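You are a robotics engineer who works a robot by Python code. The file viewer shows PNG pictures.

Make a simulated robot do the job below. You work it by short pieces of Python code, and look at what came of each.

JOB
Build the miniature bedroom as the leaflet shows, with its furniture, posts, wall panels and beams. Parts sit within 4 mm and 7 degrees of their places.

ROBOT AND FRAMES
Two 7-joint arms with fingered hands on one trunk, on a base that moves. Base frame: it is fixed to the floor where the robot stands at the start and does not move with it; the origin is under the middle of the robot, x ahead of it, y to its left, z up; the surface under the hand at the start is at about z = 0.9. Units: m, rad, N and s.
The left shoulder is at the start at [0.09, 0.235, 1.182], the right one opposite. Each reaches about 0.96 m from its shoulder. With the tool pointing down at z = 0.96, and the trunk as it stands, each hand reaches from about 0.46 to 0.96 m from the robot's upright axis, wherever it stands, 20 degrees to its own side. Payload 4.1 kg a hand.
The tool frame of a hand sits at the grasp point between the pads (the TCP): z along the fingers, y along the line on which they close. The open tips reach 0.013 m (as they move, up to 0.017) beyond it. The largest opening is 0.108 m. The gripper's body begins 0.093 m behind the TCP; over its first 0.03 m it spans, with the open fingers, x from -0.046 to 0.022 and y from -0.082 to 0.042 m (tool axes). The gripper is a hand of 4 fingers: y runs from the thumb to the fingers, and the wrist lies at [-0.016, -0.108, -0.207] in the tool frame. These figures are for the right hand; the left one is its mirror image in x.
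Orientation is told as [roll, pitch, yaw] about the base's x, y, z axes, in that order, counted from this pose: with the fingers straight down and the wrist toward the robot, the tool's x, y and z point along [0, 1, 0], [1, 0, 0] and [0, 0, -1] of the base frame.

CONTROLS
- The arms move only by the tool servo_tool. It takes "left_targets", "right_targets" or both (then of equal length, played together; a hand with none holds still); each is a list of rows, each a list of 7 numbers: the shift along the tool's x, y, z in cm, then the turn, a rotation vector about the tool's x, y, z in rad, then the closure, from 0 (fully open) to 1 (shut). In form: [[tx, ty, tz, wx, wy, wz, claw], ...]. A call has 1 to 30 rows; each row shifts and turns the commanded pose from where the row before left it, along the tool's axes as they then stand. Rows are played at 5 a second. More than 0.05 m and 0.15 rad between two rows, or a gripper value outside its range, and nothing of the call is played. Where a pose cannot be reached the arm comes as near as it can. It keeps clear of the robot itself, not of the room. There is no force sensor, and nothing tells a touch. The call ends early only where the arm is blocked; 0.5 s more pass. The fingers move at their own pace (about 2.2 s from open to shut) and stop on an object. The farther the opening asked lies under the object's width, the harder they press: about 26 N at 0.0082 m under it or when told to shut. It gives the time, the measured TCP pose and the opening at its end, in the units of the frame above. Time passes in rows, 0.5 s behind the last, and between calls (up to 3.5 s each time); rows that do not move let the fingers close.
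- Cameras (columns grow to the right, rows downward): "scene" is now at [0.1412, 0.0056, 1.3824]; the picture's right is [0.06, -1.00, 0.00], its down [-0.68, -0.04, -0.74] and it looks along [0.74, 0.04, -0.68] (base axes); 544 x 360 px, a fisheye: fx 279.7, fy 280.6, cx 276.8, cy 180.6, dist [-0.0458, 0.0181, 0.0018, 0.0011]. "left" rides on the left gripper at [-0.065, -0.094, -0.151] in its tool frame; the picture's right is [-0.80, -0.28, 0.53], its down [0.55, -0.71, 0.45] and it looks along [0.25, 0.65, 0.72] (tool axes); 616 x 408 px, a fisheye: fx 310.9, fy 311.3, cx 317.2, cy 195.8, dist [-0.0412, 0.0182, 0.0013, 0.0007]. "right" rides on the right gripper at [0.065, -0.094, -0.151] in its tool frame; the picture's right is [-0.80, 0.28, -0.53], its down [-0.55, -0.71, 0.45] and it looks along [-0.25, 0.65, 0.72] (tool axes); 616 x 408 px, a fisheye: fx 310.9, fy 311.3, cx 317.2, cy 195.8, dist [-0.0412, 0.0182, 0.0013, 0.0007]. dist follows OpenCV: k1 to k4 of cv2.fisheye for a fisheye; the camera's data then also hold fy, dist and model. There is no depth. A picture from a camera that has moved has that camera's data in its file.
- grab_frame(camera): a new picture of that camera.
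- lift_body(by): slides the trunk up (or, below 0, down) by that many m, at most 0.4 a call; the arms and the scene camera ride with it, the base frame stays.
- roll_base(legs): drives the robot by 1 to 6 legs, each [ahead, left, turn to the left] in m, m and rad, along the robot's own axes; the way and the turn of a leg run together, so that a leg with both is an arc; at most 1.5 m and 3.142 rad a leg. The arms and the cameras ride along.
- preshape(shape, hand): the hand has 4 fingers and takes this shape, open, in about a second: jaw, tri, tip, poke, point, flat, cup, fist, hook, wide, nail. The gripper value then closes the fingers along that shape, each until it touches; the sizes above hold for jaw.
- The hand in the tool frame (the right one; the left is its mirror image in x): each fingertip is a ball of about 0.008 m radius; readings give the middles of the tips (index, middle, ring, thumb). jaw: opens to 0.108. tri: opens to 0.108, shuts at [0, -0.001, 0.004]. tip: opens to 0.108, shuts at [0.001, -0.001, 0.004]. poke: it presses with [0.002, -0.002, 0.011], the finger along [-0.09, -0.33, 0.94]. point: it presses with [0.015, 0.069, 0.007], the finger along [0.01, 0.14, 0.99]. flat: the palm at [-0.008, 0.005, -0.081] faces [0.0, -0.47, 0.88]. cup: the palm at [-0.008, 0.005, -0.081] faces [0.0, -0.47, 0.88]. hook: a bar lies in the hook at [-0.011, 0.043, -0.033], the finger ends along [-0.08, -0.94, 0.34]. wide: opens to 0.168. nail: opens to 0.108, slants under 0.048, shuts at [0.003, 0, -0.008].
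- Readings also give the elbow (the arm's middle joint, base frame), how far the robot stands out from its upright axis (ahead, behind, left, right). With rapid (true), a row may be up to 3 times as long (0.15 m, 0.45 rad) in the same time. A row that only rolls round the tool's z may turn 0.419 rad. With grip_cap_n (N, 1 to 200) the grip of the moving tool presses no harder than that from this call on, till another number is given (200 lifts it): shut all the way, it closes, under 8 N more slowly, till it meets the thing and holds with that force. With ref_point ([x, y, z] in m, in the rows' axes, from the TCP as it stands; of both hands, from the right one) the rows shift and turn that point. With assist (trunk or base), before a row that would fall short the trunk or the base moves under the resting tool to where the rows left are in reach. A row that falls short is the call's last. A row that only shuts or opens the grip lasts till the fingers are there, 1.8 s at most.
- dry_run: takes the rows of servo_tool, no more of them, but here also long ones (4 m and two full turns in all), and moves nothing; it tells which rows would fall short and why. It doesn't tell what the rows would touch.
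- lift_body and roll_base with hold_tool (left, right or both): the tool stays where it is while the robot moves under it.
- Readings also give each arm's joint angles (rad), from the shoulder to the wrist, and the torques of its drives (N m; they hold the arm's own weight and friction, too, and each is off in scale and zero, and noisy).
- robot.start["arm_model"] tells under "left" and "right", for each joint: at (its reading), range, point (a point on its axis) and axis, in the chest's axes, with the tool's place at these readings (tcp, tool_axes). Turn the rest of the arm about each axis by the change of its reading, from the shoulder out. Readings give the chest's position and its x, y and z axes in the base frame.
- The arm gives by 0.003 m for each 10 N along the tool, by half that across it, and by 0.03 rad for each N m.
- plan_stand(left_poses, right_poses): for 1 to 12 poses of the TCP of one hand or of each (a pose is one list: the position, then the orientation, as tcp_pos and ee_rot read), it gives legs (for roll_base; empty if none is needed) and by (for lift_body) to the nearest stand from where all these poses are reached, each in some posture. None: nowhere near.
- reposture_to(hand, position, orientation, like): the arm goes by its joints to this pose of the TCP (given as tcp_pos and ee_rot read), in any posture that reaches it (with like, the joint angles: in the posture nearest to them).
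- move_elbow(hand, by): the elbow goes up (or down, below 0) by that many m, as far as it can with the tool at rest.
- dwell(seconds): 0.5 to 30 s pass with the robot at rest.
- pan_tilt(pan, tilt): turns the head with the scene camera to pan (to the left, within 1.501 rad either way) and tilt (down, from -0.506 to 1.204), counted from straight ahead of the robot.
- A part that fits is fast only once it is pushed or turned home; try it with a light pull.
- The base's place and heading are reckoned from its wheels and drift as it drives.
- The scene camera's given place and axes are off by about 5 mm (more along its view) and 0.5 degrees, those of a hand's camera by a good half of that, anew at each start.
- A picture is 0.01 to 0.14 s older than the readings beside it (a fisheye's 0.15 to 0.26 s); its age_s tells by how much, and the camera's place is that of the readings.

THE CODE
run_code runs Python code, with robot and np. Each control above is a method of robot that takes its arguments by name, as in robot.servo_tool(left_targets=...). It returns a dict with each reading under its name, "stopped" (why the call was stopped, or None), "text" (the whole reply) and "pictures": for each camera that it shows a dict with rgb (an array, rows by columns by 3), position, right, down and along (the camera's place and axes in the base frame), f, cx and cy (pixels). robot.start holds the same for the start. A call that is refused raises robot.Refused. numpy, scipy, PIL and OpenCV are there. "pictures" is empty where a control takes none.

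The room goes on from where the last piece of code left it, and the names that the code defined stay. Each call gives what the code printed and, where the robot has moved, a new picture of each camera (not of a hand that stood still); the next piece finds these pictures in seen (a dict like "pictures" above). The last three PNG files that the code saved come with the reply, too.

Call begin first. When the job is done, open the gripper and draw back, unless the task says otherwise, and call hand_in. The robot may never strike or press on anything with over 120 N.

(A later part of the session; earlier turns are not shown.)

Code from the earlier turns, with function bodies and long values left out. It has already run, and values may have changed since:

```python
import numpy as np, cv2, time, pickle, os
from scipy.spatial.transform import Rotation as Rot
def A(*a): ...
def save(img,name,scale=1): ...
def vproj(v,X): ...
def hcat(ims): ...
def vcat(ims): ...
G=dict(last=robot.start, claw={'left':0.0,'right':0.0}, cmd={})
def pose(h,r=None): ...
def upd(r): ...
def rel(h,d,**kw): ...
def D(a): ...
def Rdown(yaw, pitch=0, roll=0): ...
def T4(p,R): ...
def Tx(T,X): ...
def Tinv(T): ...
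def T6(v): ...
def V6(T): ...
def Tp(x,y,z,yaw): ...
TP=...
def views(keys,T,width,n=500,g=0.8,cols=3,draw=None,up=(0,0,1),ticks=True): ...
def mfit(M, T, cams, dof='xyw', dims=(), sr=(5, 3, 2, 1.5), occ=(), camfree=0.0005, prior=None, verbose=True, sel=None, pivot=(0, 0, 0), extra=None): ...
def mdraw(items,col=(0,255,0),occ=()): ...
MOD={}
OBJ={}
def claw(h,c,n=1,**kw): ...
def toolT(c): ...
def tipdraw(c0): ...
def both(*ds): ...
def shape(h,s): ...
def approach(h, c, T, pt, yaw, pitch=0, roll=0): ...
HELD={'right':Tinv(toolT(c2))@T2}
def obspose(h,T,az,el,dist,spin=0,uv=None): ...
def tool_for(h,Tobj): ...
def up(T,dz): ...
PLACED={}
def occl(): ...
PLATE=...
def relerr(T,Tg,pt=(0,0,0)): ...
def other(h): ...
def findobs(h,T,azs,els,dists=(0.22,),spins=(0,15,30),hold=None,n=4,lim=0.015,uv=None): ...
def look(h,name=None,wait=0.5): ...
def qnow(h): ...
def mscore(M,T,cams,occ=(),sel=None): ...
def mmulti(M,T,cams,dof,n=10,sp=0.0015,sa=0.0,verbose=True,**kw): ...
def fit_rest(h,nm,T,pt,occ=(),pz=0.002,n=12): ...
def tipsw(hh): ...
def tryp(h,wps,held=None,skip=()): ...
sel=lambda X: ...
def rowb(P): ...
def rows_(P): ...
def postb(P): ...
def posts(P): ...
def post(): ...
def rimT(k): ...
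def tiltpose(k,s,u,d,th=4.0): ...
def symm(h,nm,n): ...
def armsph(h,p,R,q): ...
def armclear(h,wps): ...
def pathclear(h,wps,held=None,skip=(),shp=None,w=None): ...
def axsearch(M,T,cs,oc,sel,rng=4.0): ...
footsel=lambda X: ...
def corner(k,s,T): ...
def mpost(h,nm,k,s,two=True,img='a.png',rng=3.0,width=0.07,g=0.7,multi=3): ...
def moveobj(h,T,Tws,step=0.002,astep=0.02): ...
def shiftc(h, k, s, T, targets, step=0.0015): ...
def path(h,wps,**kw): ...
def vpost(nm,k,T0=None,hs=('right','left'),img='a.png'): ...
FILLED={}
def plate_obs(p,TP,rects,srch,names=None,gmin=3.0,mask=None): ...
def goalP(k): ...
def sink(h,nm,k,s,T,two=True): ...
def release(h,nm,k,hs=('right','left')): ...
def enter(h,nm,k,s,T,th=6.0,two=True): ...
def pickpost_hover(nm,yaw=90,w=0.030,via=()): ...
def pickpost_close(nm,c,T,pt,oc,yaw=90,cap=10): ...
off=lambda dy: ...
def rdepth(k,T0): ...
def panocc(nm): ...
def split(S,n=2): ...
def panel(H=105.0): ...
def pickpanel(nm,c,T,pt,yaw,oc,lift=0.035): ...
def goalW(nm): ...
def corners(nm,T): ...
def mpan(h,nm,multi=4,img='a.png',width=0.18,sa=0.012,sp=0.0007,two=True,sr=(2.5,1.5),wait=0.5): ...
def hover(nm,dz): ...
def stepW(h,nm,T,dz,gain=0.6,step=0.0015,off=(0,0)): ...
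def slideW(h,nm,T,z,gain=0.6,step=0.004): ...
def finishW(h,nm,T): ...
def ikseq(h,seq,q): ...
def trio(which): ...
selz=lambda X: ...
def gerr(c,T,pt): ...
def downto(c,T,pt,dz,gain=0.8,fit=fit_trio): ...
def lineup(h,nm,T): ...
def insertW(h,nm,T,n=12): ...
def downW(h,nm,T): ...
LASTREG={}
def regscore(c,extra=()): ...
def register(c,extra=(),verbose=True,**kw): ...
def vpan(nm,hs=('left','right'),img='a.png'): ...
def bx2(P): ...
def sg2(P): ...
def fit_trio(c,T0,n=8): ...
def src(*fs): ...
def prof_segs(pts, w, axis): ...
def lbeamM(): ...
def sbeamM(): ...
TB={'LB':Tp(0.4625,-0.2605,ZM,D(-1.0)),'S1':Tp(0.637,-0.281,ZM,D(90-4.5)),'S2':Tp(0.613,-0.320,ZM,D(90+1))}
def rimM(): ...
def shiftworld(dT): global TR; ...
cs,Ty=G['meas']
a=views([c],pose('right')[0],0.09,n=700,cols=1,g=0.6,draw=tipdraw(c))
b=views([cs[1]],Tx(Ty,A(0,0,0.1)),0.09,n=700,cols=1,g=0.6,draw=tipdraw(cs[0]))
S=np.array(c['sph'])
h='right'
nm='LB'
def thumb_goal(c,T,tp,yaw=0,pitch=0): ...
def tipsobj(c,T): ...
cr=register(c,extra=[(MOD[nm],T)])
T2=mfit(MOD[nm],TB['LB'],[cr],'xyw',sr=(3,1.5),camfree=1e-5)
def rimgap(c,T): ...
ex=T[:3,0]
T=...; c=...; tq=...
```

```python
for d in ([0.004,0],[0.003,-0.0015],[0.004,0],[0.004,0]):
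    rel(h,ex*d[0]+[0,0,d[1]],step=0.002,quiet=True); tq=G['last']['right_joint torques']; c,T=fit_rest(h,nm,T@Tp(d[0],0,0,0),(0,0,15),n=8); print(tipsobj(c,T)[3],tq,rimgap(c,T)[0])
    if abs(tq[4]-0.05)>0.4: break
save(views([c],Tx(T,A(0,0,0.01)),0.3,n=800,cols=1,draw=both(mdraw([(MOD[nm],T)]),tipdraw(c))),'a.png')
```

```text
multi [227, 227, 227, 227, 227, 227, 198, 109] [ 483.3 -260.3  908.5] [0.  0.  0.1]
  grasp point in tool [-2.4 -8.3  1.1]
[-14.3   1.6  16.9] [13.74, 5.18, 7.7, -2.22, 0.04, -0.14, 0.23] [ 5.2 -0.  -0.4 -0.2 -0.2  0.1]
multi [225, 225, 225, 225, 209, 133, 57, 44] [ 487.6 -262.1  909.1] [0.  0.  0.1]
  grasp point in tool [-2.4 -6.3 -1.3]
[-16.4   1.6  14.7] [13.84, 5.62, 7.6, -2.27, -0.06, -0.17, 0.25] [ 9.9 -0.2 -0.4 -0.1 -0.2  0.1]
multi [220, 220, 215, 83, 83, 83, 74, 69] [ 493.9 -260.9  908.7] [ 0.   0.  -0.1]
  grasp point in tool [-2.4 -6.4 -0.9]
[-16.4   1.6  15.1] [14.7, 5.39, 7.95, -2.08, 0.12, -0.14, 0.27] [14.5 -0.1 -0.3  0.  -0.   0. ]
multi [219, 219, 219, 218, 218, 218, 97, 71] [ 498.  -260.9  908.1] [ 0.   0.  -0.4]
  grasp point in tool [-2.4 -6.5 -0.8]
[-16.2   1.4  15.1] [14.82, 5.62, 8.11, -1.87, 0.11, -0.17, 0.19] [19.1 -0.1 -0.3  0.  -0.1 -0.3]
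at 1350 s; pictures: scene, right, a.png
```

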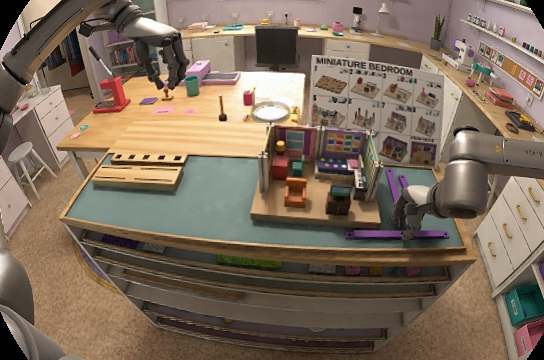

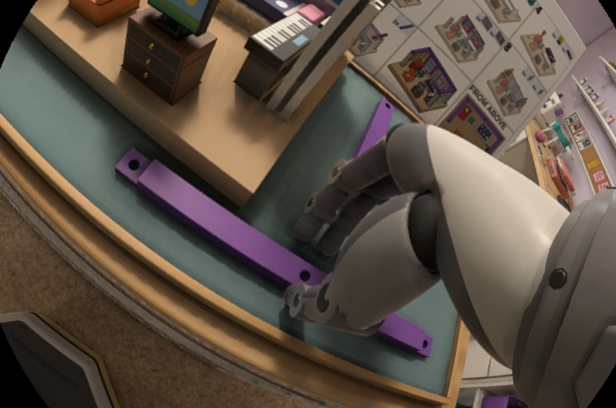

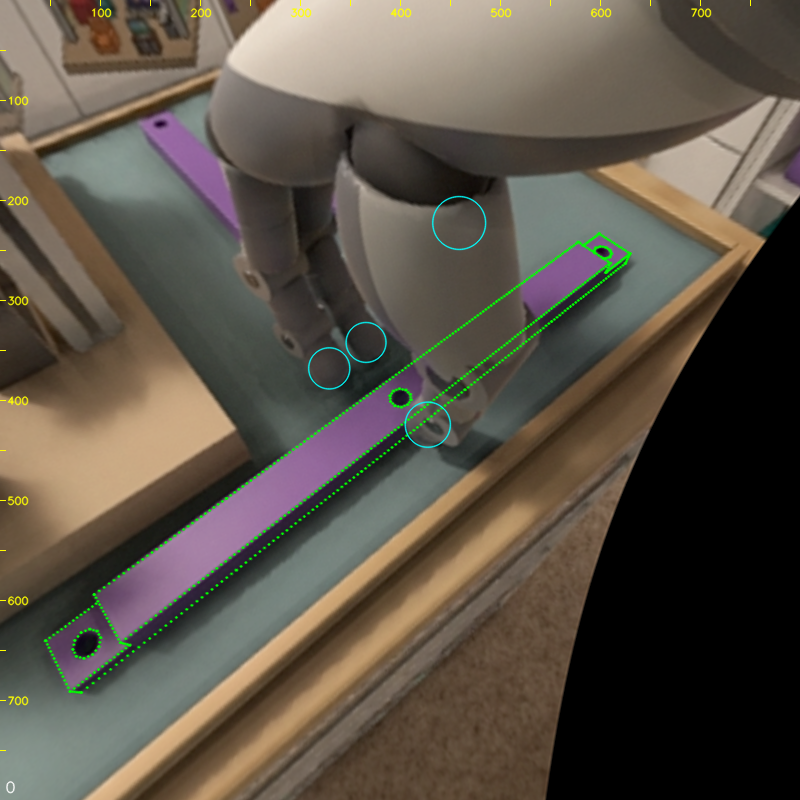

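```python
TB['LB']=rimgap(c,T)[1]; OBJ['LB']=TB['LB']
pt=(0,0,9.0)
path(h,[approach(h,c,T,(0,0,14),0,-2.5)],step=0.003); c,T=fit_rest(h,nm,T,pt,n=6); print(tipsobj(c,T))
path(h,[approach(h,c,T,(0,0,9.3),0,-2.5)],step=0.0015); c,T=fit_rest(h,nm,T,pt,n=6); print(tipsobj(c,T),G['last']['right_joint torques'])
cr=register(c,extra=[(MOD[nm],T)]); print(tipsobj(cr,TB['LB']))
```

```text
right pos [ 0.4968 -0.2614  0.9268] rpy(deg) [ 0.  -2.5 -0.2] w 0.0295 | err mm [-2.7  0.8 -0.9] deg [ 0.4 -0.   0.1]
multi [213, 212, 212, 211, 211, 210] [ 497.9 -261.9  908.1] [ 0.   0.  -0.3]
  grasp point in tool [-0.5  0.6  5. ]
[[ 20.8   9.8  14.5]
 [ 21.1  -8.8  14.4]
 [-11.1 -26.7  75.9]
 [-23.2  -1.   13.9]]
right pos [ 0.4978 -0.2617  0.9223] rpy(deg) [-0.1 -2.8 -0.2] w 0.0296 | err mm [-2.5  1.  -0.7] deg [ 0.3 -0.4  0.1]
multi [214, 213, 213, 213, 213, 213] [ 496.9 -261.5  909.3] [ 0.   0.  -0.3]
  grasp point in tool [-0.2  0.7  0.7]
[[ 21.    9.4  10.2]
 [ 21.2  -9.2  10.1]
 [-10.9 -26.9  71.7]
 [-22.   -1.    9.5]] [12.93, 6.15, 6.13, -1.65, 0.0, -0.1, 0.29]
reg right [507, 507] [-1.02  0.29  0.7   0.09  0.13  0.08]
[[ 21.    9.4  10.3]
 [ 21.2  -9.2  10.3]
 [-10.9 -26.9  71.9]
 [-22.   -1.    9.6]]
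at 1353 s; pictures: scene, right
```

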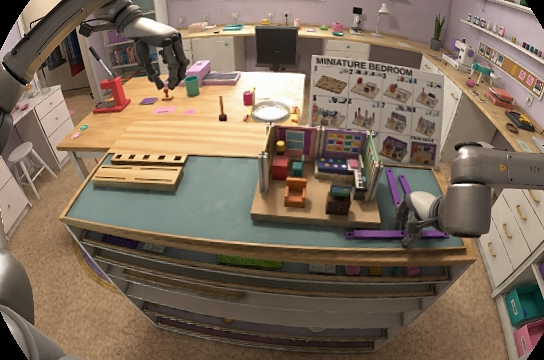

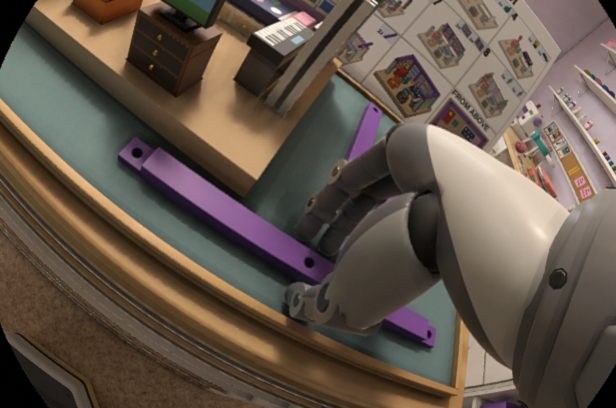

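```python
rel(h,[0,0,-0.0011],step=0.0015); c,T=fit_rest(h,nm,T,pt,n=4); print(tipsobj(c,T),G['last']['right_joint torques'])
claw(h,1.0,3,grip_cap_n=12); print(G['last']['right_gripper_width'])
def mheld(h,nm,T=None,n=6,sa=0.01,sp=0.001,dof='xyzuvw',wait=0.5,pivot=(0,0,9)):
    c=look(h,wait=wait); T0=T if T is not None else toolT(c)@HELD[h]
    kw=dict(camfree=1e-5,prior=[0.002]*3+[0.03]*3,pivot=pivot,occ=occl()+[(PLATE,TP)])
    T=mmulti(MOD[nm],T0,[c],dof,n=n,sp=sp,sa=sa,sr=(4,2.5,1.5),verbose=False,**kw)
    HELD[h]=Tinv(toolT(c))@T; print('held',np.round(tipsobj(c,T)[[0,1,3]],1).tolist(),'rpy',np.round(Rot.from_matrix(T[:3,:3]).as_euler('xyz',degrees=True),1),'sc',int(mscore(MOD[nm],T,[c],kw['occ'])),'w',G['last'][h+'_gripper_width'])
    return c,T
c,T=mheld(h,nm,T)
rel(h,[0,0,0.012],step=0.003); c,T=mheld(h,nm)
upd(robot.dwell(seconds=2)); c,T=mheld(h,nm)
save(views([c],Tx(T,A(0,0,0.01)),0.3,n=800,cols=1,draw=both(mdraw([(MOD[nm],T)]),tipdraw(c))),'a.png')
```

```text
right pos [ 0.4975 -0.2618  0.9227] rpy(deg) [ 0.  -2.5 -0.2] w 0.0272 | err mm [-2.8  0.9  0.8] deg [ 0.4 -0.1  0.1]
multi [216, 216, 216, 216] [ 497.  -261.4  908. ] [ 0.   0.  -0.3]
  grasp point in tool [-0.1  0.1  0.8]
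[[ 21.5   9.3  10.3]
 [ 21.8  -9.3  10.2]
 [ -9.9 -27.4  71.8]
 [-23.3  -1.    9.9]] [11.82, 5.8, 4.94, -2.4, -0.11, 0.26, 0.13]
0.0126
held [[14.0, 10.0, 10.6], [14.4, -8.9, 9.7], [-15.4, -1.4, 9.0]] rpy [-0.   1.4 -1.4] sc 248 w 0.0119
right pos [ 0.4977 -0.2632  0.9324] rpy(deg) [ 0.  -2.5 -0.2] w 0.0120 | err mm [-2.6 -0.5 -1.5] deg [ 0.4 -0.1  0.1]
held [[13.5, 10.0, 10.5], [13.9, -10.3, 10.1], [-15.8, -1.5, 9.1]] rpy [ 1.3  1.5 -1.4] sc 292 w 0.0116
held [[13.5, 10.0, 10.5], [13.9, -10.2, 10.1], [-15.8, -1.5, 9.3]] rpy [ 1.3  1.  -1.4] sc 292 w 0.0117
at 1360 s; pictures: scene, right, a.png
```

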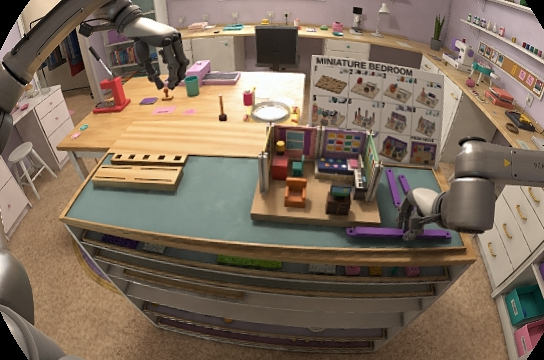

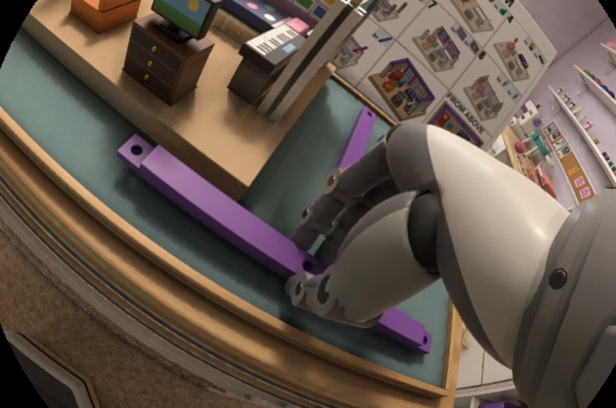

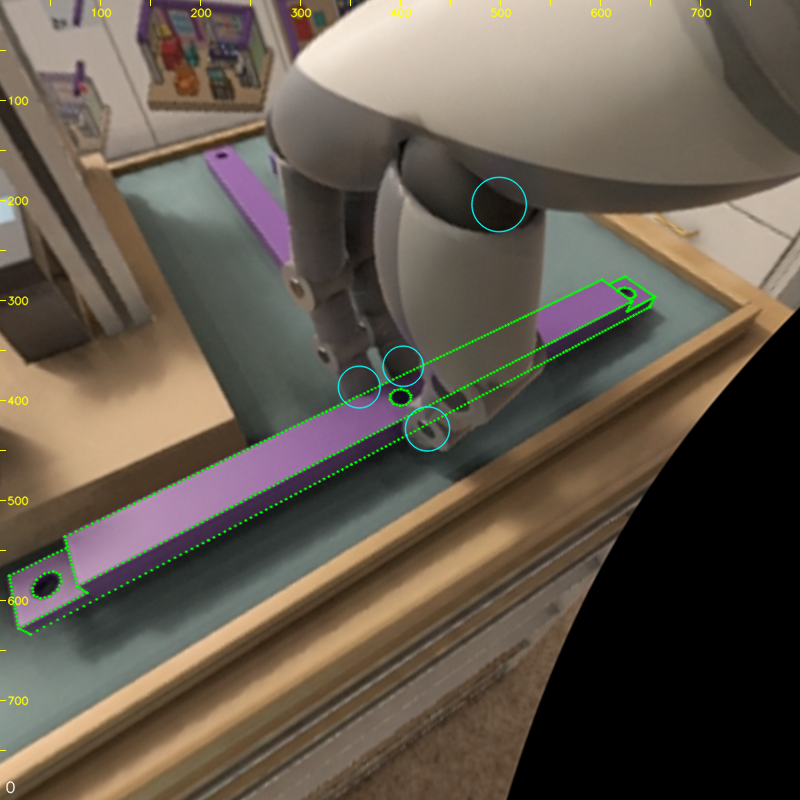

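```python
GB={'LB':lambda:TP@Tp(0,0,0.105,0),'SL':lambda:TP@Tp(-0.0625,0.125,0.105,D(-90)),'SR':lambda:TP@Tp(-0.0625,-0.125,0.105,D(-90))}
Tg=GB['LB'](); OBJ.pop('LB',None)
p,R=tool_for(h,up(Tg,0.05)); p0,R0_=G['cmd'][h]
w=[(A(p0[0]-0.004,p0[1],p0[2]+0.04),None),(A(p0[0]-0.004,p0[1],p[2]+0.02),None),(p+[0,0,0.02],R),(p,R)]
print(p,tryp(h,w,held=nm))
```

```text
{'held-plate': 10.6, 'held-mat': 17.4, 'mat': 21.8, 'held-dresser': 26.9, 'rim': 27.6} 7 every row is in reach
[ 0.7256 -0.0729  1.1013] True
at 1360 s; pictures: scene
```

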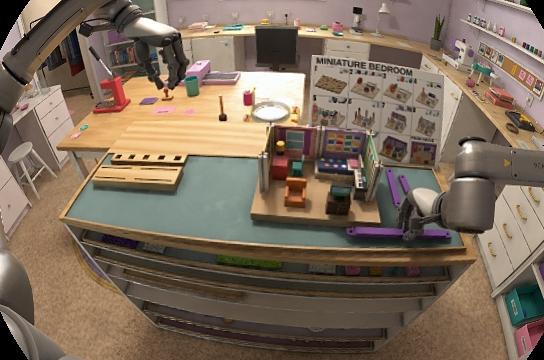

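```python
path(h,w[:1],step=0.008,quiet=True); c,T=mheld(h,nm,n=3)
path(h,w[1:],step=0.018,astep=0.05); c,T=mheld(h,nm,n=3)
LASTREG.clear()
tgt=Tx(Tg,A(0,0.11,0.012))
res=findobs('left',tgt,(-95,-75,-55,-35),(12,22),dists=(0.2,),spins=(0,20,40),n=12)
```

```text
held [[14.5, 8.8, 10.4], [14.3, -10.0, 9.9], [-14.4, -1.2, 7.9]] rpy [ 1.   1.4 -1.9] sc 316 w 0.0113
right pos [ 0.7251 -0.0747  1.1028] rpy(deg) [-0.8 -3.3 -1.8] w 0.0121 | err mm [-0.5 -1.8  1.5] deg [ 0.6  0.2 -0. ]
held [[13.7, 9.4, 10.2], [14.3, -9.8, 9.6], [-14.8, -1.2, 9.7]] rpy [-1.4 -1.2 -2.4] sc 310 w 0.0122
(-95, 12, 0.2, 0) cl 99 hh 151 tcp [0.854 0.081 1.05 ] rpy [-21. -48. -57.] wrist [0.812 0.307 1.097] cam [0.747 0.232 1.091] zmin 1.003
(-95, 22, 0.2, 0) cl 101 hh 142 tcp [0.853 0.08  1.06 ] rpy [-13. -40. -63.] wrist [0.811 0.295 1.144] cam [0.746 0.222 1.125] zmin 1.023
(-75, 12, 0.2, 0) cl 94 hh 177 tcp [0.831 0.121 1.05 ] rpy [-21. -48. -37.] wrist [0.715 0.319 1.097] cam [0.679 0.226 1.091] zmin 1.003
(-75, 22, 0.2, 0) cl 96 hh 169 tcp [0.831 0.12  1.06 ] rpy [-13. -40. -43.] wrist [0.718 0.307 1.144] cam [0.682 0.216 1.125] zmin 1.023
(-55, 12, 0.2, 0) cl 92 hh 196 tcp [0.796 0.151 1.05 ] rpy [-21. -48. -17.] wrist [0.62  0.297 1.097] cam [0.617 0.198 1.091] zmin 1.003
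(-55, 22, 0.2, 0) cl 94 hh 188 tcp [0.797 0.15  1.06 ] rpy [-13. -40. -23.] wrist [0.627 0.287 1.144] cam [0.623 0.189 1.125] zmin 1.023
(-35, 12, 0.2, 0) cl 81 hh 186 tcp [0.754 0.167 1.05 ] rpy [-21. -48.   3.] wrist [0.537 0.244 1.097] cam [0.569 0.15  1.091] zmin 1.003
(-35, 22, 0.2, 0) cl 93 hh 156 tcp [0.754 0.166 1.06 ] rpy [-13. -40.  -3.] wrist [0.548 0.236 1.144] cam [0.578 0.144 1.125] zmin 1.023
at 1370 s; pictures: scene, right
```

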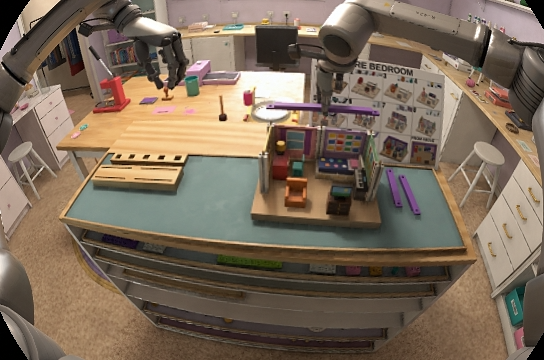

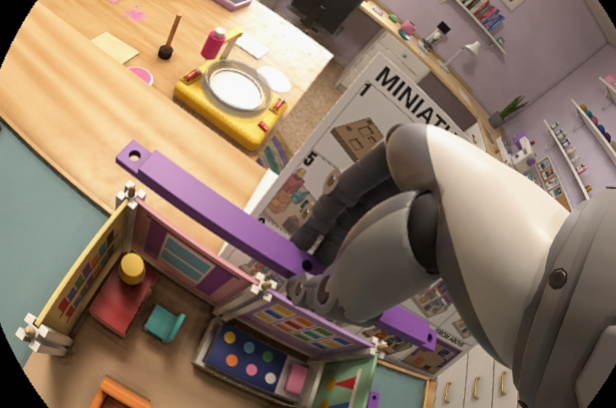

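```python
pr=obspose('left',tgt,-78,14,0.2,0); print(pr[0])
shape('left','fist')
wl=[(A(0.76,0.22,1.16),pr[1]),pr]
print(tryp('left',wl))
q=qnow('left'); print(np.round(q,2)); print([j['range'] for j in robot.start['arm_model']['left']['joints']] if 'joints' in robot.start['arm_model']['left'] else robot.start['arm_model']['left'].keys())
```

```text
[0.8353 0.1155 1.0523]
{'arm-mat': 27.6} 5 every row is in reach
True
[ 1.55  1.22 -0.94  1.48  2.37 -1.54 -0.87]
dict_keys(['at', 'range', 'point', 'axis', 'slides', 'tcp', 'tool_axes'])
at 1372 s; pictures: scene, left
```

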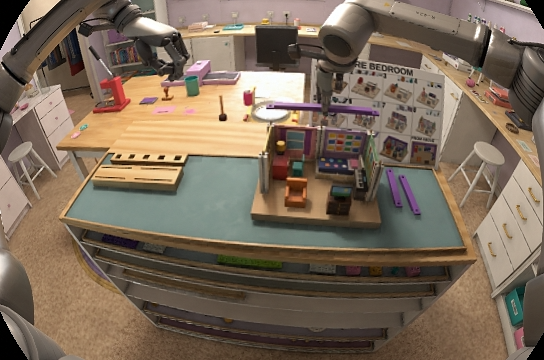

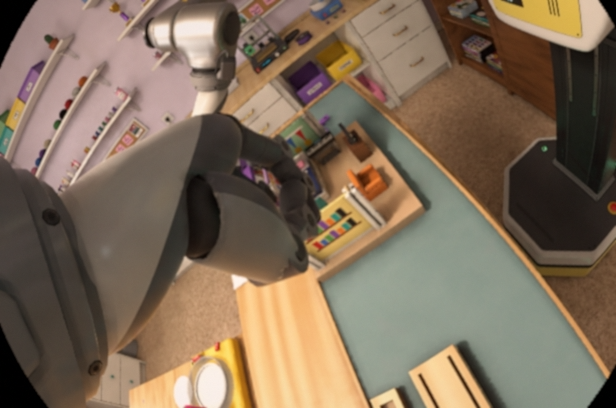

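```python
pr=obspose('left',tgt,-78,18,0.2,0)
wl=[(A(0.76,0.22,1.16),pr[1]),pr]
if tryp('left',wl): path('left',wl,step=0.025,astep=0.1)
print(G['last']['left_elbow'])
HOLES={'LB':[(0,125,0),(0,0,0),(0,-125,0)],'S':[(0,62.5,0),(0,-62.5,0)]}
def pindraw(keys):
    def d(im,v):
        for k in keys:
            Tq=PLACED[FILLED[k]]
            for z in (0.121,0.127,0.133):
                q=vproj(v,Tx(Tq,A(0,0,z))); cv2.circle(im,(int(q[0]),int(q[1])),2,(255,0,0),-1)
    return d
def mbeam(h,nm,goal,multi=4,img='a.png',width=0.07,sa=0.008,sp=0.0007,two=True,wait=0.5,sr=(3,1.5)):
    M=MOD[nm]; Tg=GB[goal](); c=look(h,wait=wait); T=toolT(c)@HELD[h]
    cs=[register(c,extra=[(M,T)],verbose=False)]; T=toolT(cs[0])@HELD[h]
    if two: cs.append(register(look(other(h),wait=0),extra=[(M,T)],verbose=False))
    oc=occl()+[(PLATE,TP)]; kw=dict(camfree=0.0004,prior=[0.002]*3+[0.03]*3,occ=oc,pivot=(0,0,9))
    T=mmulti(M,T,cs,'xyzuvw',n=multi,sp=sp,sa=sa,sr=sr,verbose=False,**kw); T=mfit(M,T,cs,'xyzuvw',sr=(1.5,1.2),verbose=False,**kw); sc=mscore(M,T,G['fitcams'],oc)
    Hn=Tinv(toolT(cs[0]))@T; slip=V6(Tinv(HELD[h])@Hn)*([1000]*3+[57.3]*3); HELD[h]=Hn
    hs=HOLES['LB' if nm=='LB' else 'S']
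    print(nm,'holes',[np.round(relerr(T,Tg,q)[:3],1).tolist() for q in hs],'rot',np.round(relerr(T,Tg)[3:],1),'| slip',np.round(slip,1),'sc',int(sc),'tq',G['last'][h+'_joint torques'][3:])
    G['meas']=(cs,T)
    if img:
        dr=both(mdraw([(M,T)],occ=oc),mdraw([(MOD[v],PLACED[v],(0,200,255)) for v in PLACED if v in FILLED.values() or v=='LB'],occ=[(M,T)]+occl()))
        save(vcat([views(cs,Tx(Tg,np.array(q)*0.001+[0,0,0.008]),width,n=450,cols=2,g=0.7,draw=dr) for q in hs]),img)
    return T
T=mbeam(h,nm,'LB',width=0.12)
```

```text
{} 5 every row is in reach
left pos [0.8381 0.1166 1.0555] rpy(deg) [-15.7 -42.7 -43.4] w 0.0000 | err mm [ 2.7  1.4 -0.6] deg [0.1 0.1 0.1]
[0.4102, 0.4425, 1.1404]
LB holes [[-0.0, -0.4, 47.0], [-3.4, -0.3, 52.1], [-6.9, -0.1, 57.1]] rot [-2.3 -0.5 -1.6] | slip [-0.9  0.4  1.3 -0.8  0.9 -2. ] sc 275 tq [-4.28, 0.03, -0.27, 0.28]
at 1376 s; pictures: scene, left, a.png
```

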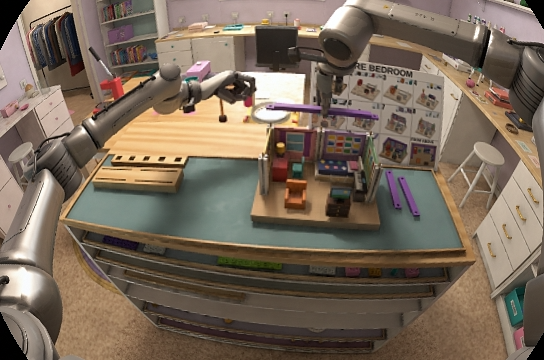

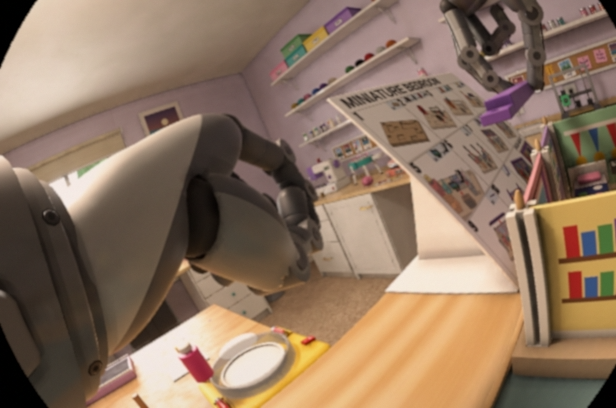

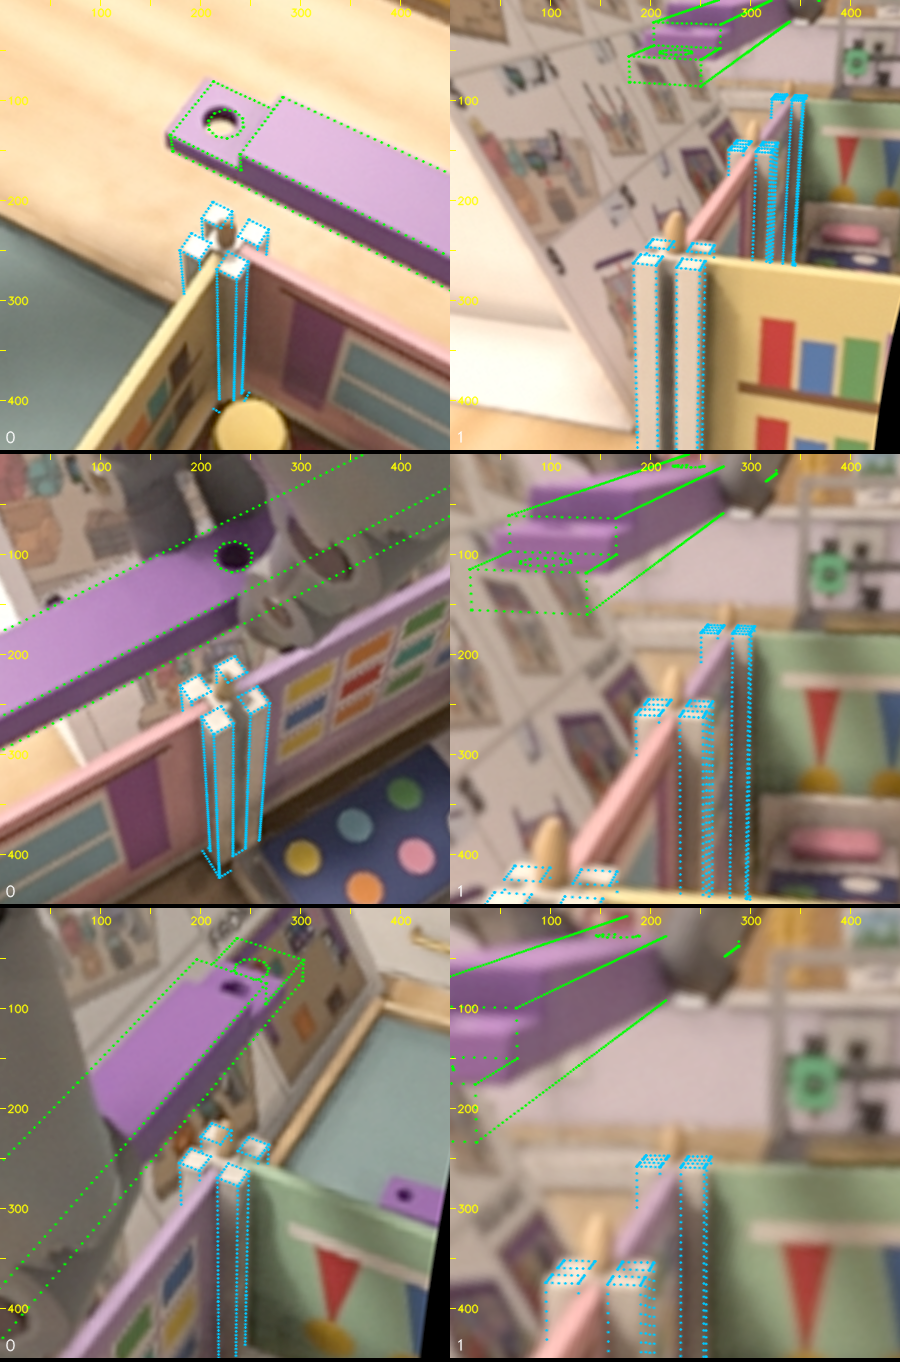

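```python
HELD[h]=HELD[h]@T6([0,0,0,D(3.0),0,D(1.0)])
T=mbeam(h,nm,'LB',width=0.12,multi=20,sa=0.02,sp=0.001,sr=(6,4,2.5,1.5),img=None)
upd(robot.dwell(seconds=3))
T=mbeam(h,nm,'LB',width=0.12,multi=6,sr=(4,2.5,1.5))
```

```text
LB holes [[-3.3, -0.5, 52.4], [-2.8, -0.5, 50.9], [-2.4, -0.5, 49.4]] rot [ 0.7 -0.7  0.2] | slip [ 0.8 -0.4 -1.2  0.  -0.2  0.8] sc 481 tq [-4.41, 0.05, -0.29, 0.28]
LB holes [[-2.3, -0.9, 48.4], [-2.9, -0.9, 51.1], [-3.5, -0.9, 53.8]] rot [-1.3 -1.6 -0.2] | slip [-0.  -0.4  0.1 -1.9 -0.9 -0.4] sc 486 tq [-4.26, 0.06, -0.25, 0.29]
at 1380 s; pictures: scene, a.png
```

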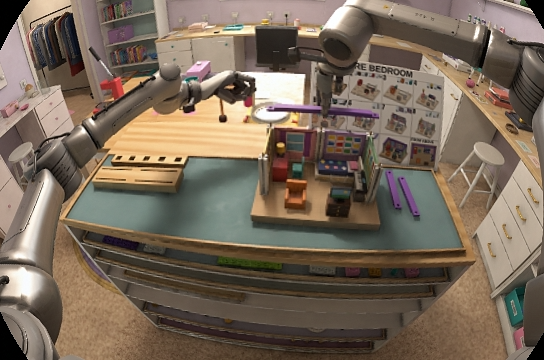

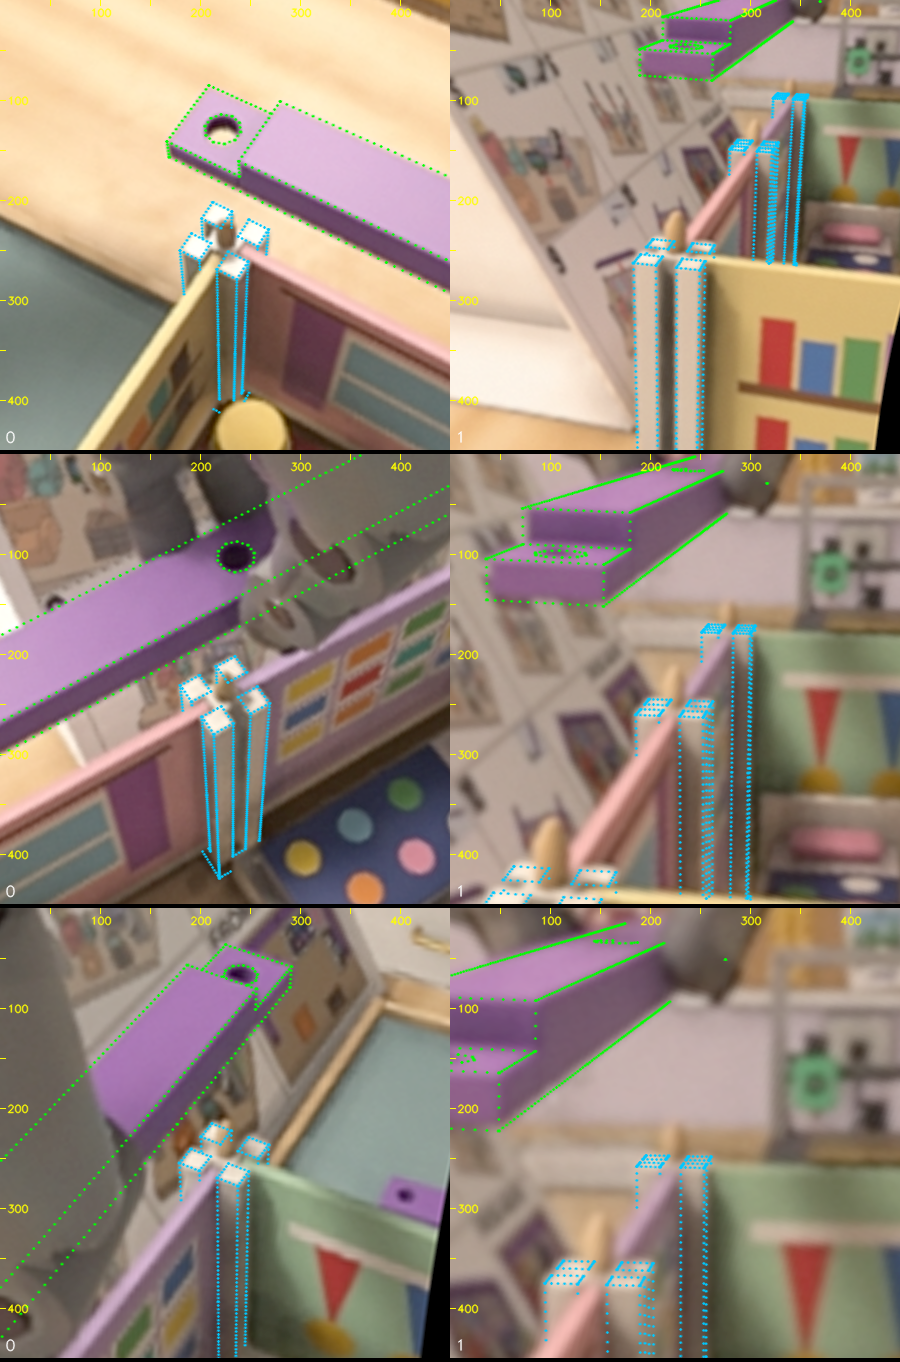

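```python
for i in range(10):
    T=mbeam(h,nm,'LB',multi=8,sa=0.015,sr=(5,3,1.5),img=None); print('   ',G['last']['time_s'],G['last']['right_gripper_width'],np.round(np.array(G['last']['right_fingertips'])[[0,1,3]]*1000,1).tolist())
```

```text
LB holes [[-2.3, -1.0, 48.4], [-2.8, -1.0, 51.1], [-3.3, -0.9, 53.9]] rot [-1.3 -1.6 -0.2] | slip [ 0.1 -0.   0.  -0.   0.   0. ] sc 479 tq [-4.4, 0.07, -0.3, 0.26]
    1381.0 0.0127 [[9.9, 11.7, 3.6], [-9.3, 12.0, 3.9], [-0.4, -17.0, 2.9]]
LB holes [[-1.7, -1.0, 48.4], [-3.2, -1.0, 51.4], [-4.6, -1.0, 54.3]] rot [-1.4 -1.  -0.6] | slip [-0.3 -0.1  0.2 -0.1  0.7 -0.4] sc 490 tq [-4.34, 0.05, -0.25, 0.31]
    1381.5 0.0129 [[9.9, 11.7, 3.6], [-10.1, 12.4, 3.9], [-0.4, -17.0, 2.9]]
LB holes [[-1.6, -1.1, 48.3], [-2.9, -1.0, 51.2], [-4.3, -1.0, 54.1]] rot [-1.3 -1.9 -0.6] | slip [ 0.2 -0.  -0.2  0.  -0.9  0. ] sc 491 tq [-4.58, 0.01, -0.27, 0.23]
    1382.0 0.0121 [[9.9, 11.7, 3.6], [-10.1, 12.4, 3.9], [-0.4, -17.0, 2.9]]
LB holes [[-1.6, -1.1, 48.5], [-3.1, -1.0, 51.3], [-4.5, -1.0, 54.2]] rot [-1.3 -0.9 -0.6] | slip [-0.1  0.   0.2  0.   0.9 -0. ] sc 485 tq [-4.61, 0.02, -0.3, 0.26]
    1382.5 0.0134 [[9.9, 11.7, 3.6], [-10.1, 12.4, 3.9], [-0.4, -17.0, 2.9]]
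LB holes [[-1.6, -1.1, 48.3], [-2.9, -1.1, 51.1], [-4.3, -1.0, 54.0]] rot [-1.3 -1.8 -0.6] | slip [ 0.1 -0.  -0.2  0.  -0.8  0. ] sc 489 tq [-4.72, 0.01, -0.26, 0.25]
    1383.0 0.0116 [[9.9, 11.7, 3.6], [-10.1, 12.4, 3.9], [-0.4, -17.0, 2.9]]
LB holes [[-3.4, -0.7, 51.4], [-3.0, -0.7, 51.1], [-2.6, -0.7, 50.9]] rot [ 0.1 -0.6  0.2] | slip [-0.1  0.4  0.   1.4  1.2  0.8] sc 482 tq [-4.33, 0.07, -0.29, 0.23]
    1383.5 0.0122 [[9.9, 11.7, 3.6], [-9.3, 12.0, 3.4], [-0.4, -17.0, 2.9]]
LB holes [[-3.3, -0.8, 51.2], [-3.0, -0.8, 51.0], [-2.6, -0.8, 50.8]] rot [ 0.1 -1.1  0.2] | slip [ 0.  -0.  -0.1 -0.  -0.5 -0. ] sc 478 tq [-4.6, 0.0, -0.25, 0.26]
    1384.0 0.0123 [[9.9, 11.7, 3.6], [-9.3, 12.0, 3.4], [-0.4, -17.0, 2.9]]
LB holes [[-3.4, -0.7, 51.3], [-3.1, -0.7, 51.2], [-2.8, -0.7, 51.0]] rot [ 0.1 -0.6  0.1] | slip [-0.1  0.   0.2 -0.   0.5 -0. ] sc 482 tq [-4.79, 0.01, -0.33, 0.23]
    1384.5 0.012 [[9.9, 11.7, 3.6], [-9.3, 12.0, 3.4], [-0.4, -17.0, 2.9]]
LB holes [[-3.3, -0.7, 51.2], [-3.0, -0.7, 51.1], [-2.8, -0.7, 50.9]] rot [ 0.1 -1.1  0.1] | slip [ 0.1  0.  -0.1 -0.  -0.4  0. ] sc 482 tq [-4.16, 0.03, -0.29, 0.28]
    1385.0 0.0118 [[9.9, 11.7, 3.6], [-9.3, 12.0, 3.4], [-0.4, -17.0, 2.9]]
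LB holes [[-3.3, -0.8, 51.2], [-2.9, -0.8, 51.0], [-2.6, -0.8, 50.8]] rot [ 0.1 -1.3  0.2] | slip [ 0.1 -0.1 -0.1  0.  -0.2  0. ] sc 475 tq [-4.48, 0.03, -0.28, 0.25]
    1385.5 0.0113 [[9.9, 11.7, 3.6], [-9.3, 12.0, 3.4], [-0.4, -17.0, 2.9]]
at 1386 s; pictures: scene
```

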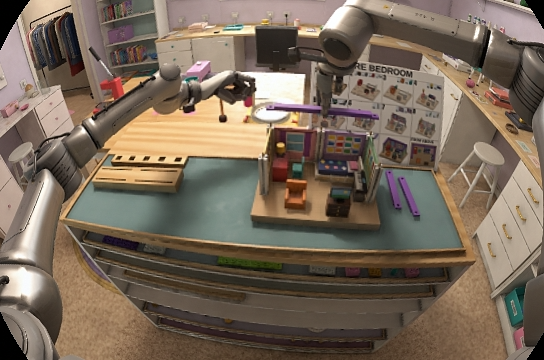

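```python
def mavg(h,nm,goal,n=5,img=None,**kw):
    Tg=GB[goal](); V=[]
    import io,contextlib
    for i in range(n):
        with contextlib.redirect_stdout(io.StringIO()): T=mbeam(h,nm,goal,multi=8,sa=0.015,sr=(5,3,1.5),img=img if i==n-1 else None,**kw)
        V.append(V6(Tinv(Tg)@T))
    V=np.array(V); m=(V.max(0)+V.min(0))/2; Tm=Tg@T6(m); hs=HOLES['LB' if nm=='LB' else 'S']
    print('mid',[np.round(relerr(Tm,Tg,q)[:3],1).tolist() for q in hs],'rot',np.round(m[3:]*57.3,1),'range',np.round((V.max(0)-V.min(0))*([1000]*3+[57.3]*3),1),'| last',[np.round(relerr(T,Tg,q)[:3],1).tolist() for q in hs],'tq',G['last'][h+'_joint torques'][3:])
    return Tm
Tm=Tg@T6([-0.003,-0.0009,0.0511,D(-0.5),D(-1.2),D(-0.2)])
moveobj(h,Tm,[up(Tg,0.04),up(Tg,0.022)],step=0.004)
Tm=mavg(h,nm,'LB',n=7,img='a.png')
```

```text
mid [[-1.6, 0.1, 22.8], [-0.0, 0.1, 21.8], [1.5, 0.1, 20.7]] rot [ 0.5 -0.5  0.7] range [0.1 0.1 0.1 0.1 0.2 0. ] | last [[-1.5, 0.2, 22.7], [0.0, 0.2, 21.7], [1.6, 0.2, 20.7]] tq [-4.41, 0.1, -0.28, 0.22]
at 1391 s; pictures: scene, right, a.png
```

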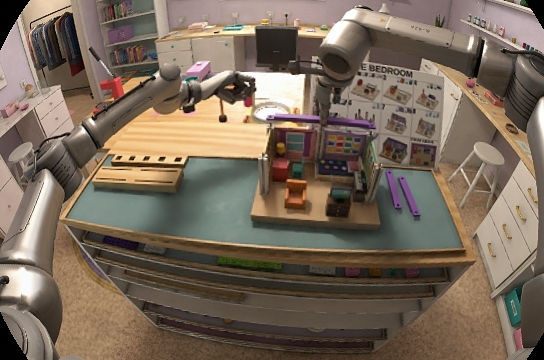

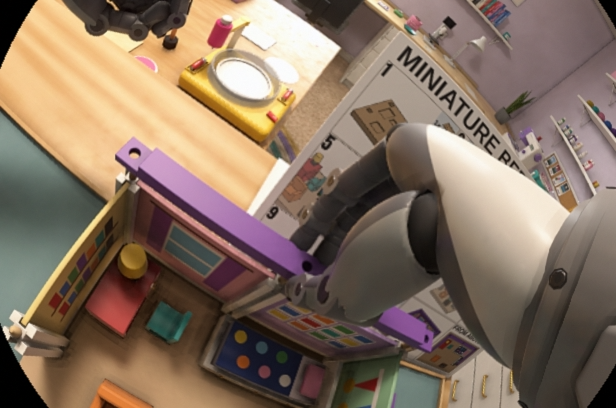

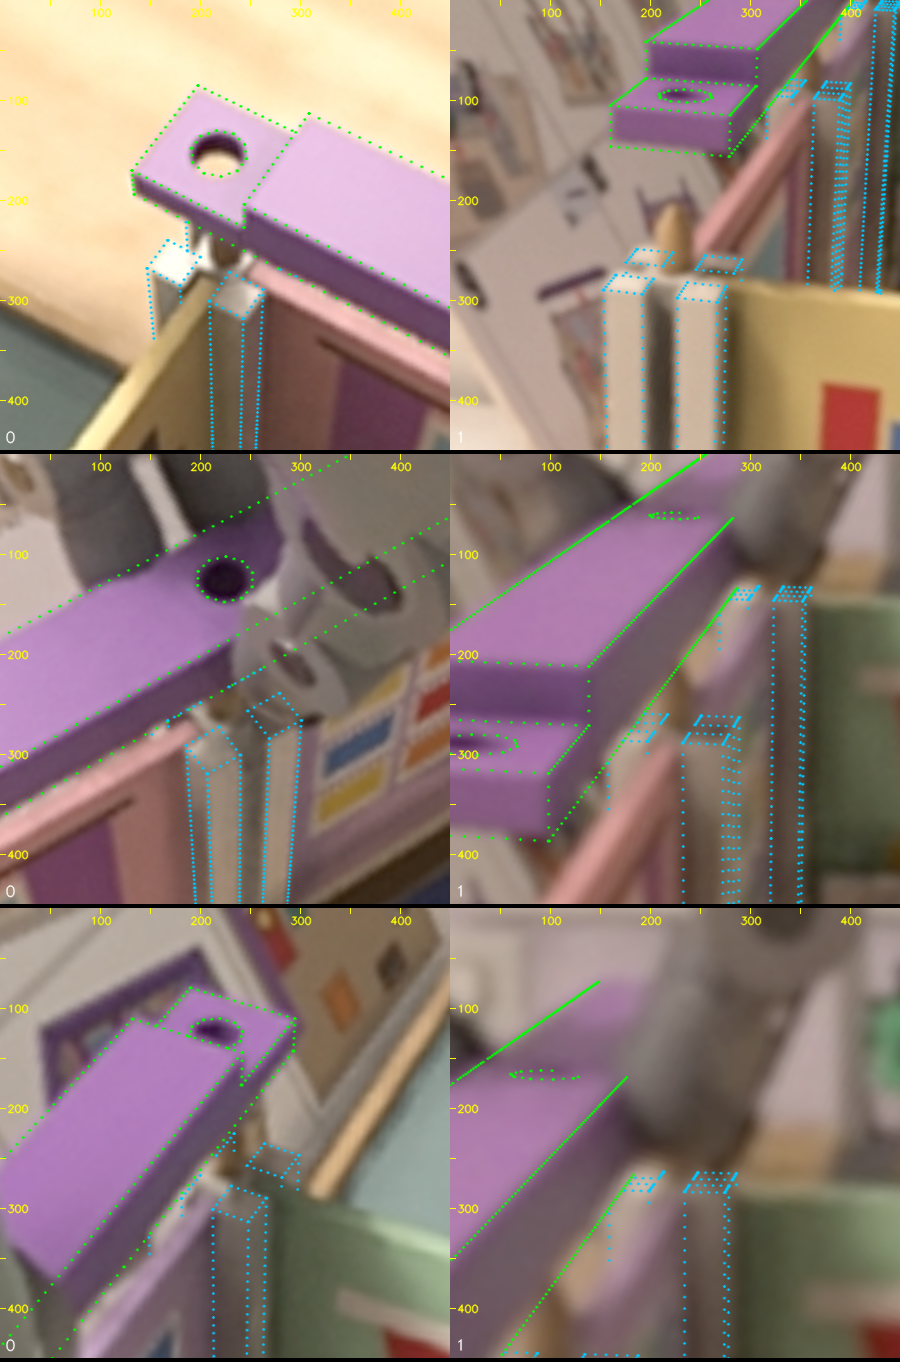

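```python
moveobj(h,Tm,[up(Tg,0.0185),up(Tg,0.0145)],step=0.002)
Tm=mavg(h,nm,'LB',n=3,img='a.png')
```

```text
mid [[0.2, -0.3, 13.6], [0.5, -0.3, 13.9], [0.8, -0.3, 14.1]] rot [-0.1  0.3  0.1] range [0.1 0.1 0.1 0.  0.1 0. ] | last [[0.1, -0.3, 13.7], [0.5, -0.3, 13.9], [0.8, -0.3, 14.1]] tq [-4.12, 0.02, -0.22, 0.25]
at 1394 s; pictures: scene, right, a.png
```

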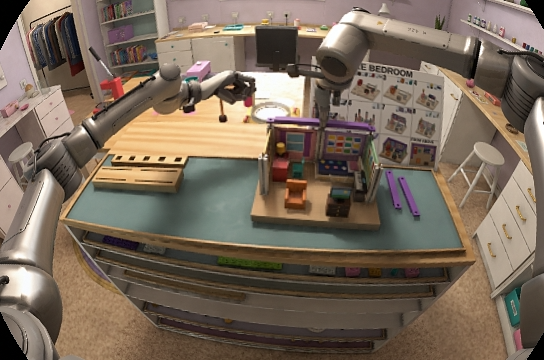

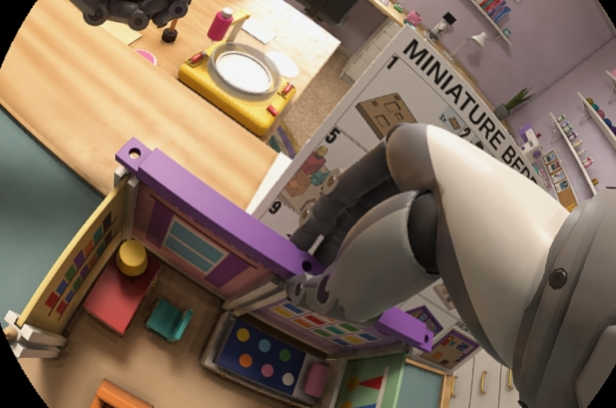

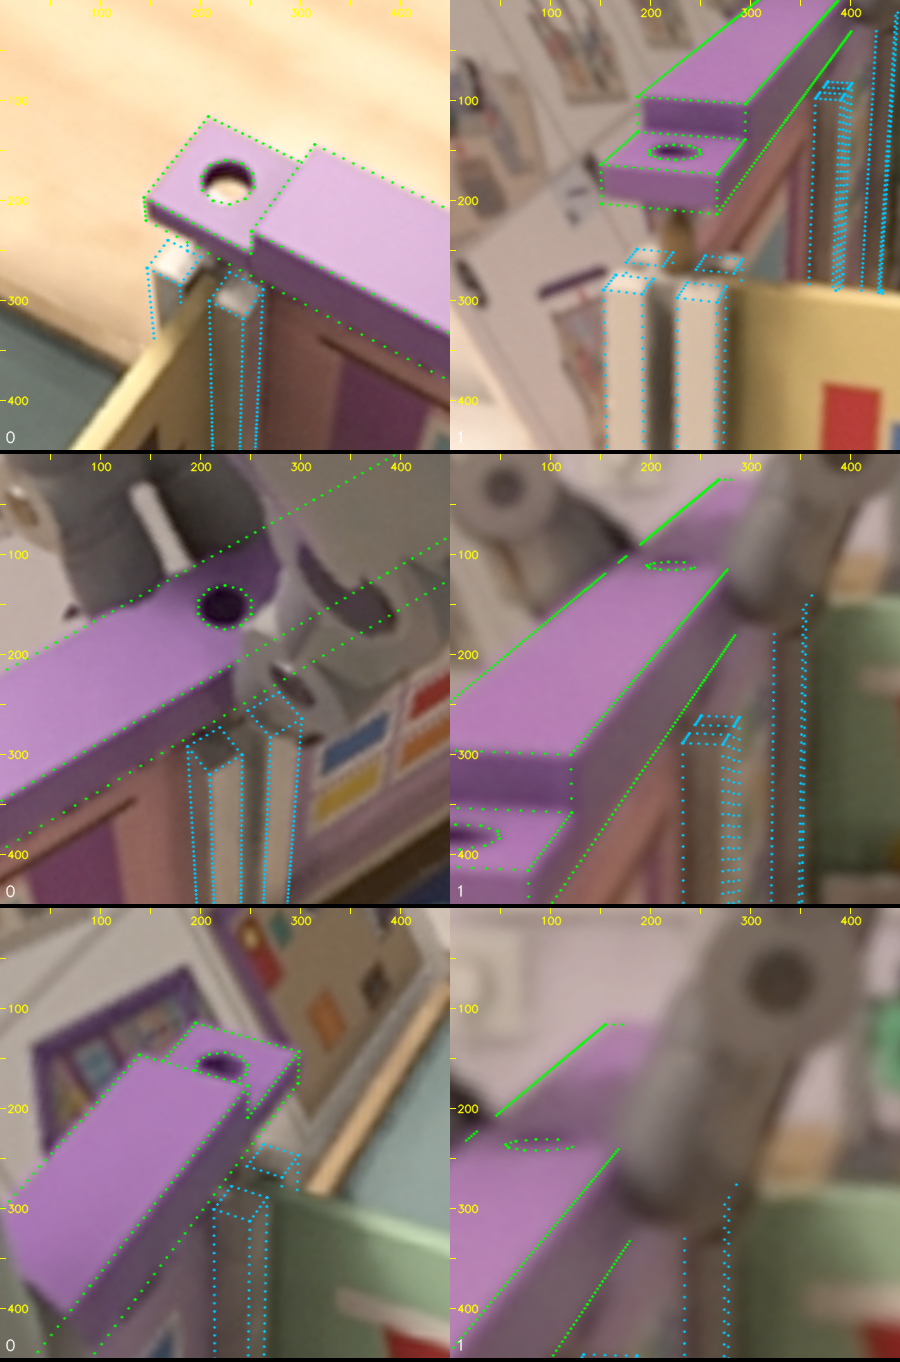

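```python
rel(h,[0,0,-0.008],step=0.002,quiet=True); Tm=mavg(h,nm,'LB',n=1,img=None)
e=[relerr(Tm,Tg,q) for q in HOLES['LB']]
if max(x[2] for x in e)<8:
    rel(h,[0,0,-(e[1][2]-0.5)*0.001],step=0.0015,quiet=True); Tm=mavg(h,nm,'LB',n=2,img='a.png')
else: Tm=mavg(h,nm,'LB',n=1,img='a.png')
```

```text
mid [[-0.9, 0.2, 5.8], [-0.7, 0.2, 6.0], [-0.5, 0.2, 6.1]] rot [-0.1  0.9  0.1] range [0. 0. 0. 0. 0. 0.] | last [[-0.9, 0.2, 5.8], [-0.7, 0.2, 6.0], [-0.5, 0.2, 6.1]] tq [-3.66, 0.08, -0.21, 0.34]
mid [[-0.7, 0.4, 0.8], [-0.4, 0.4, 0.9], [-0.1, 0.4, 1.1]] rot [-0.1  0.7  0.1] range [0.  0.1 0.  0.  0.  0. ] | last [[-0.7, 0.4, 0.8], [-0.4, 0.4, 1.0], [-0.0, 0.4, 1.2]] tq [-3.97, 0.03, -0.23, 0.25]
at 1399 s; pictures: scene, right, a.png
```

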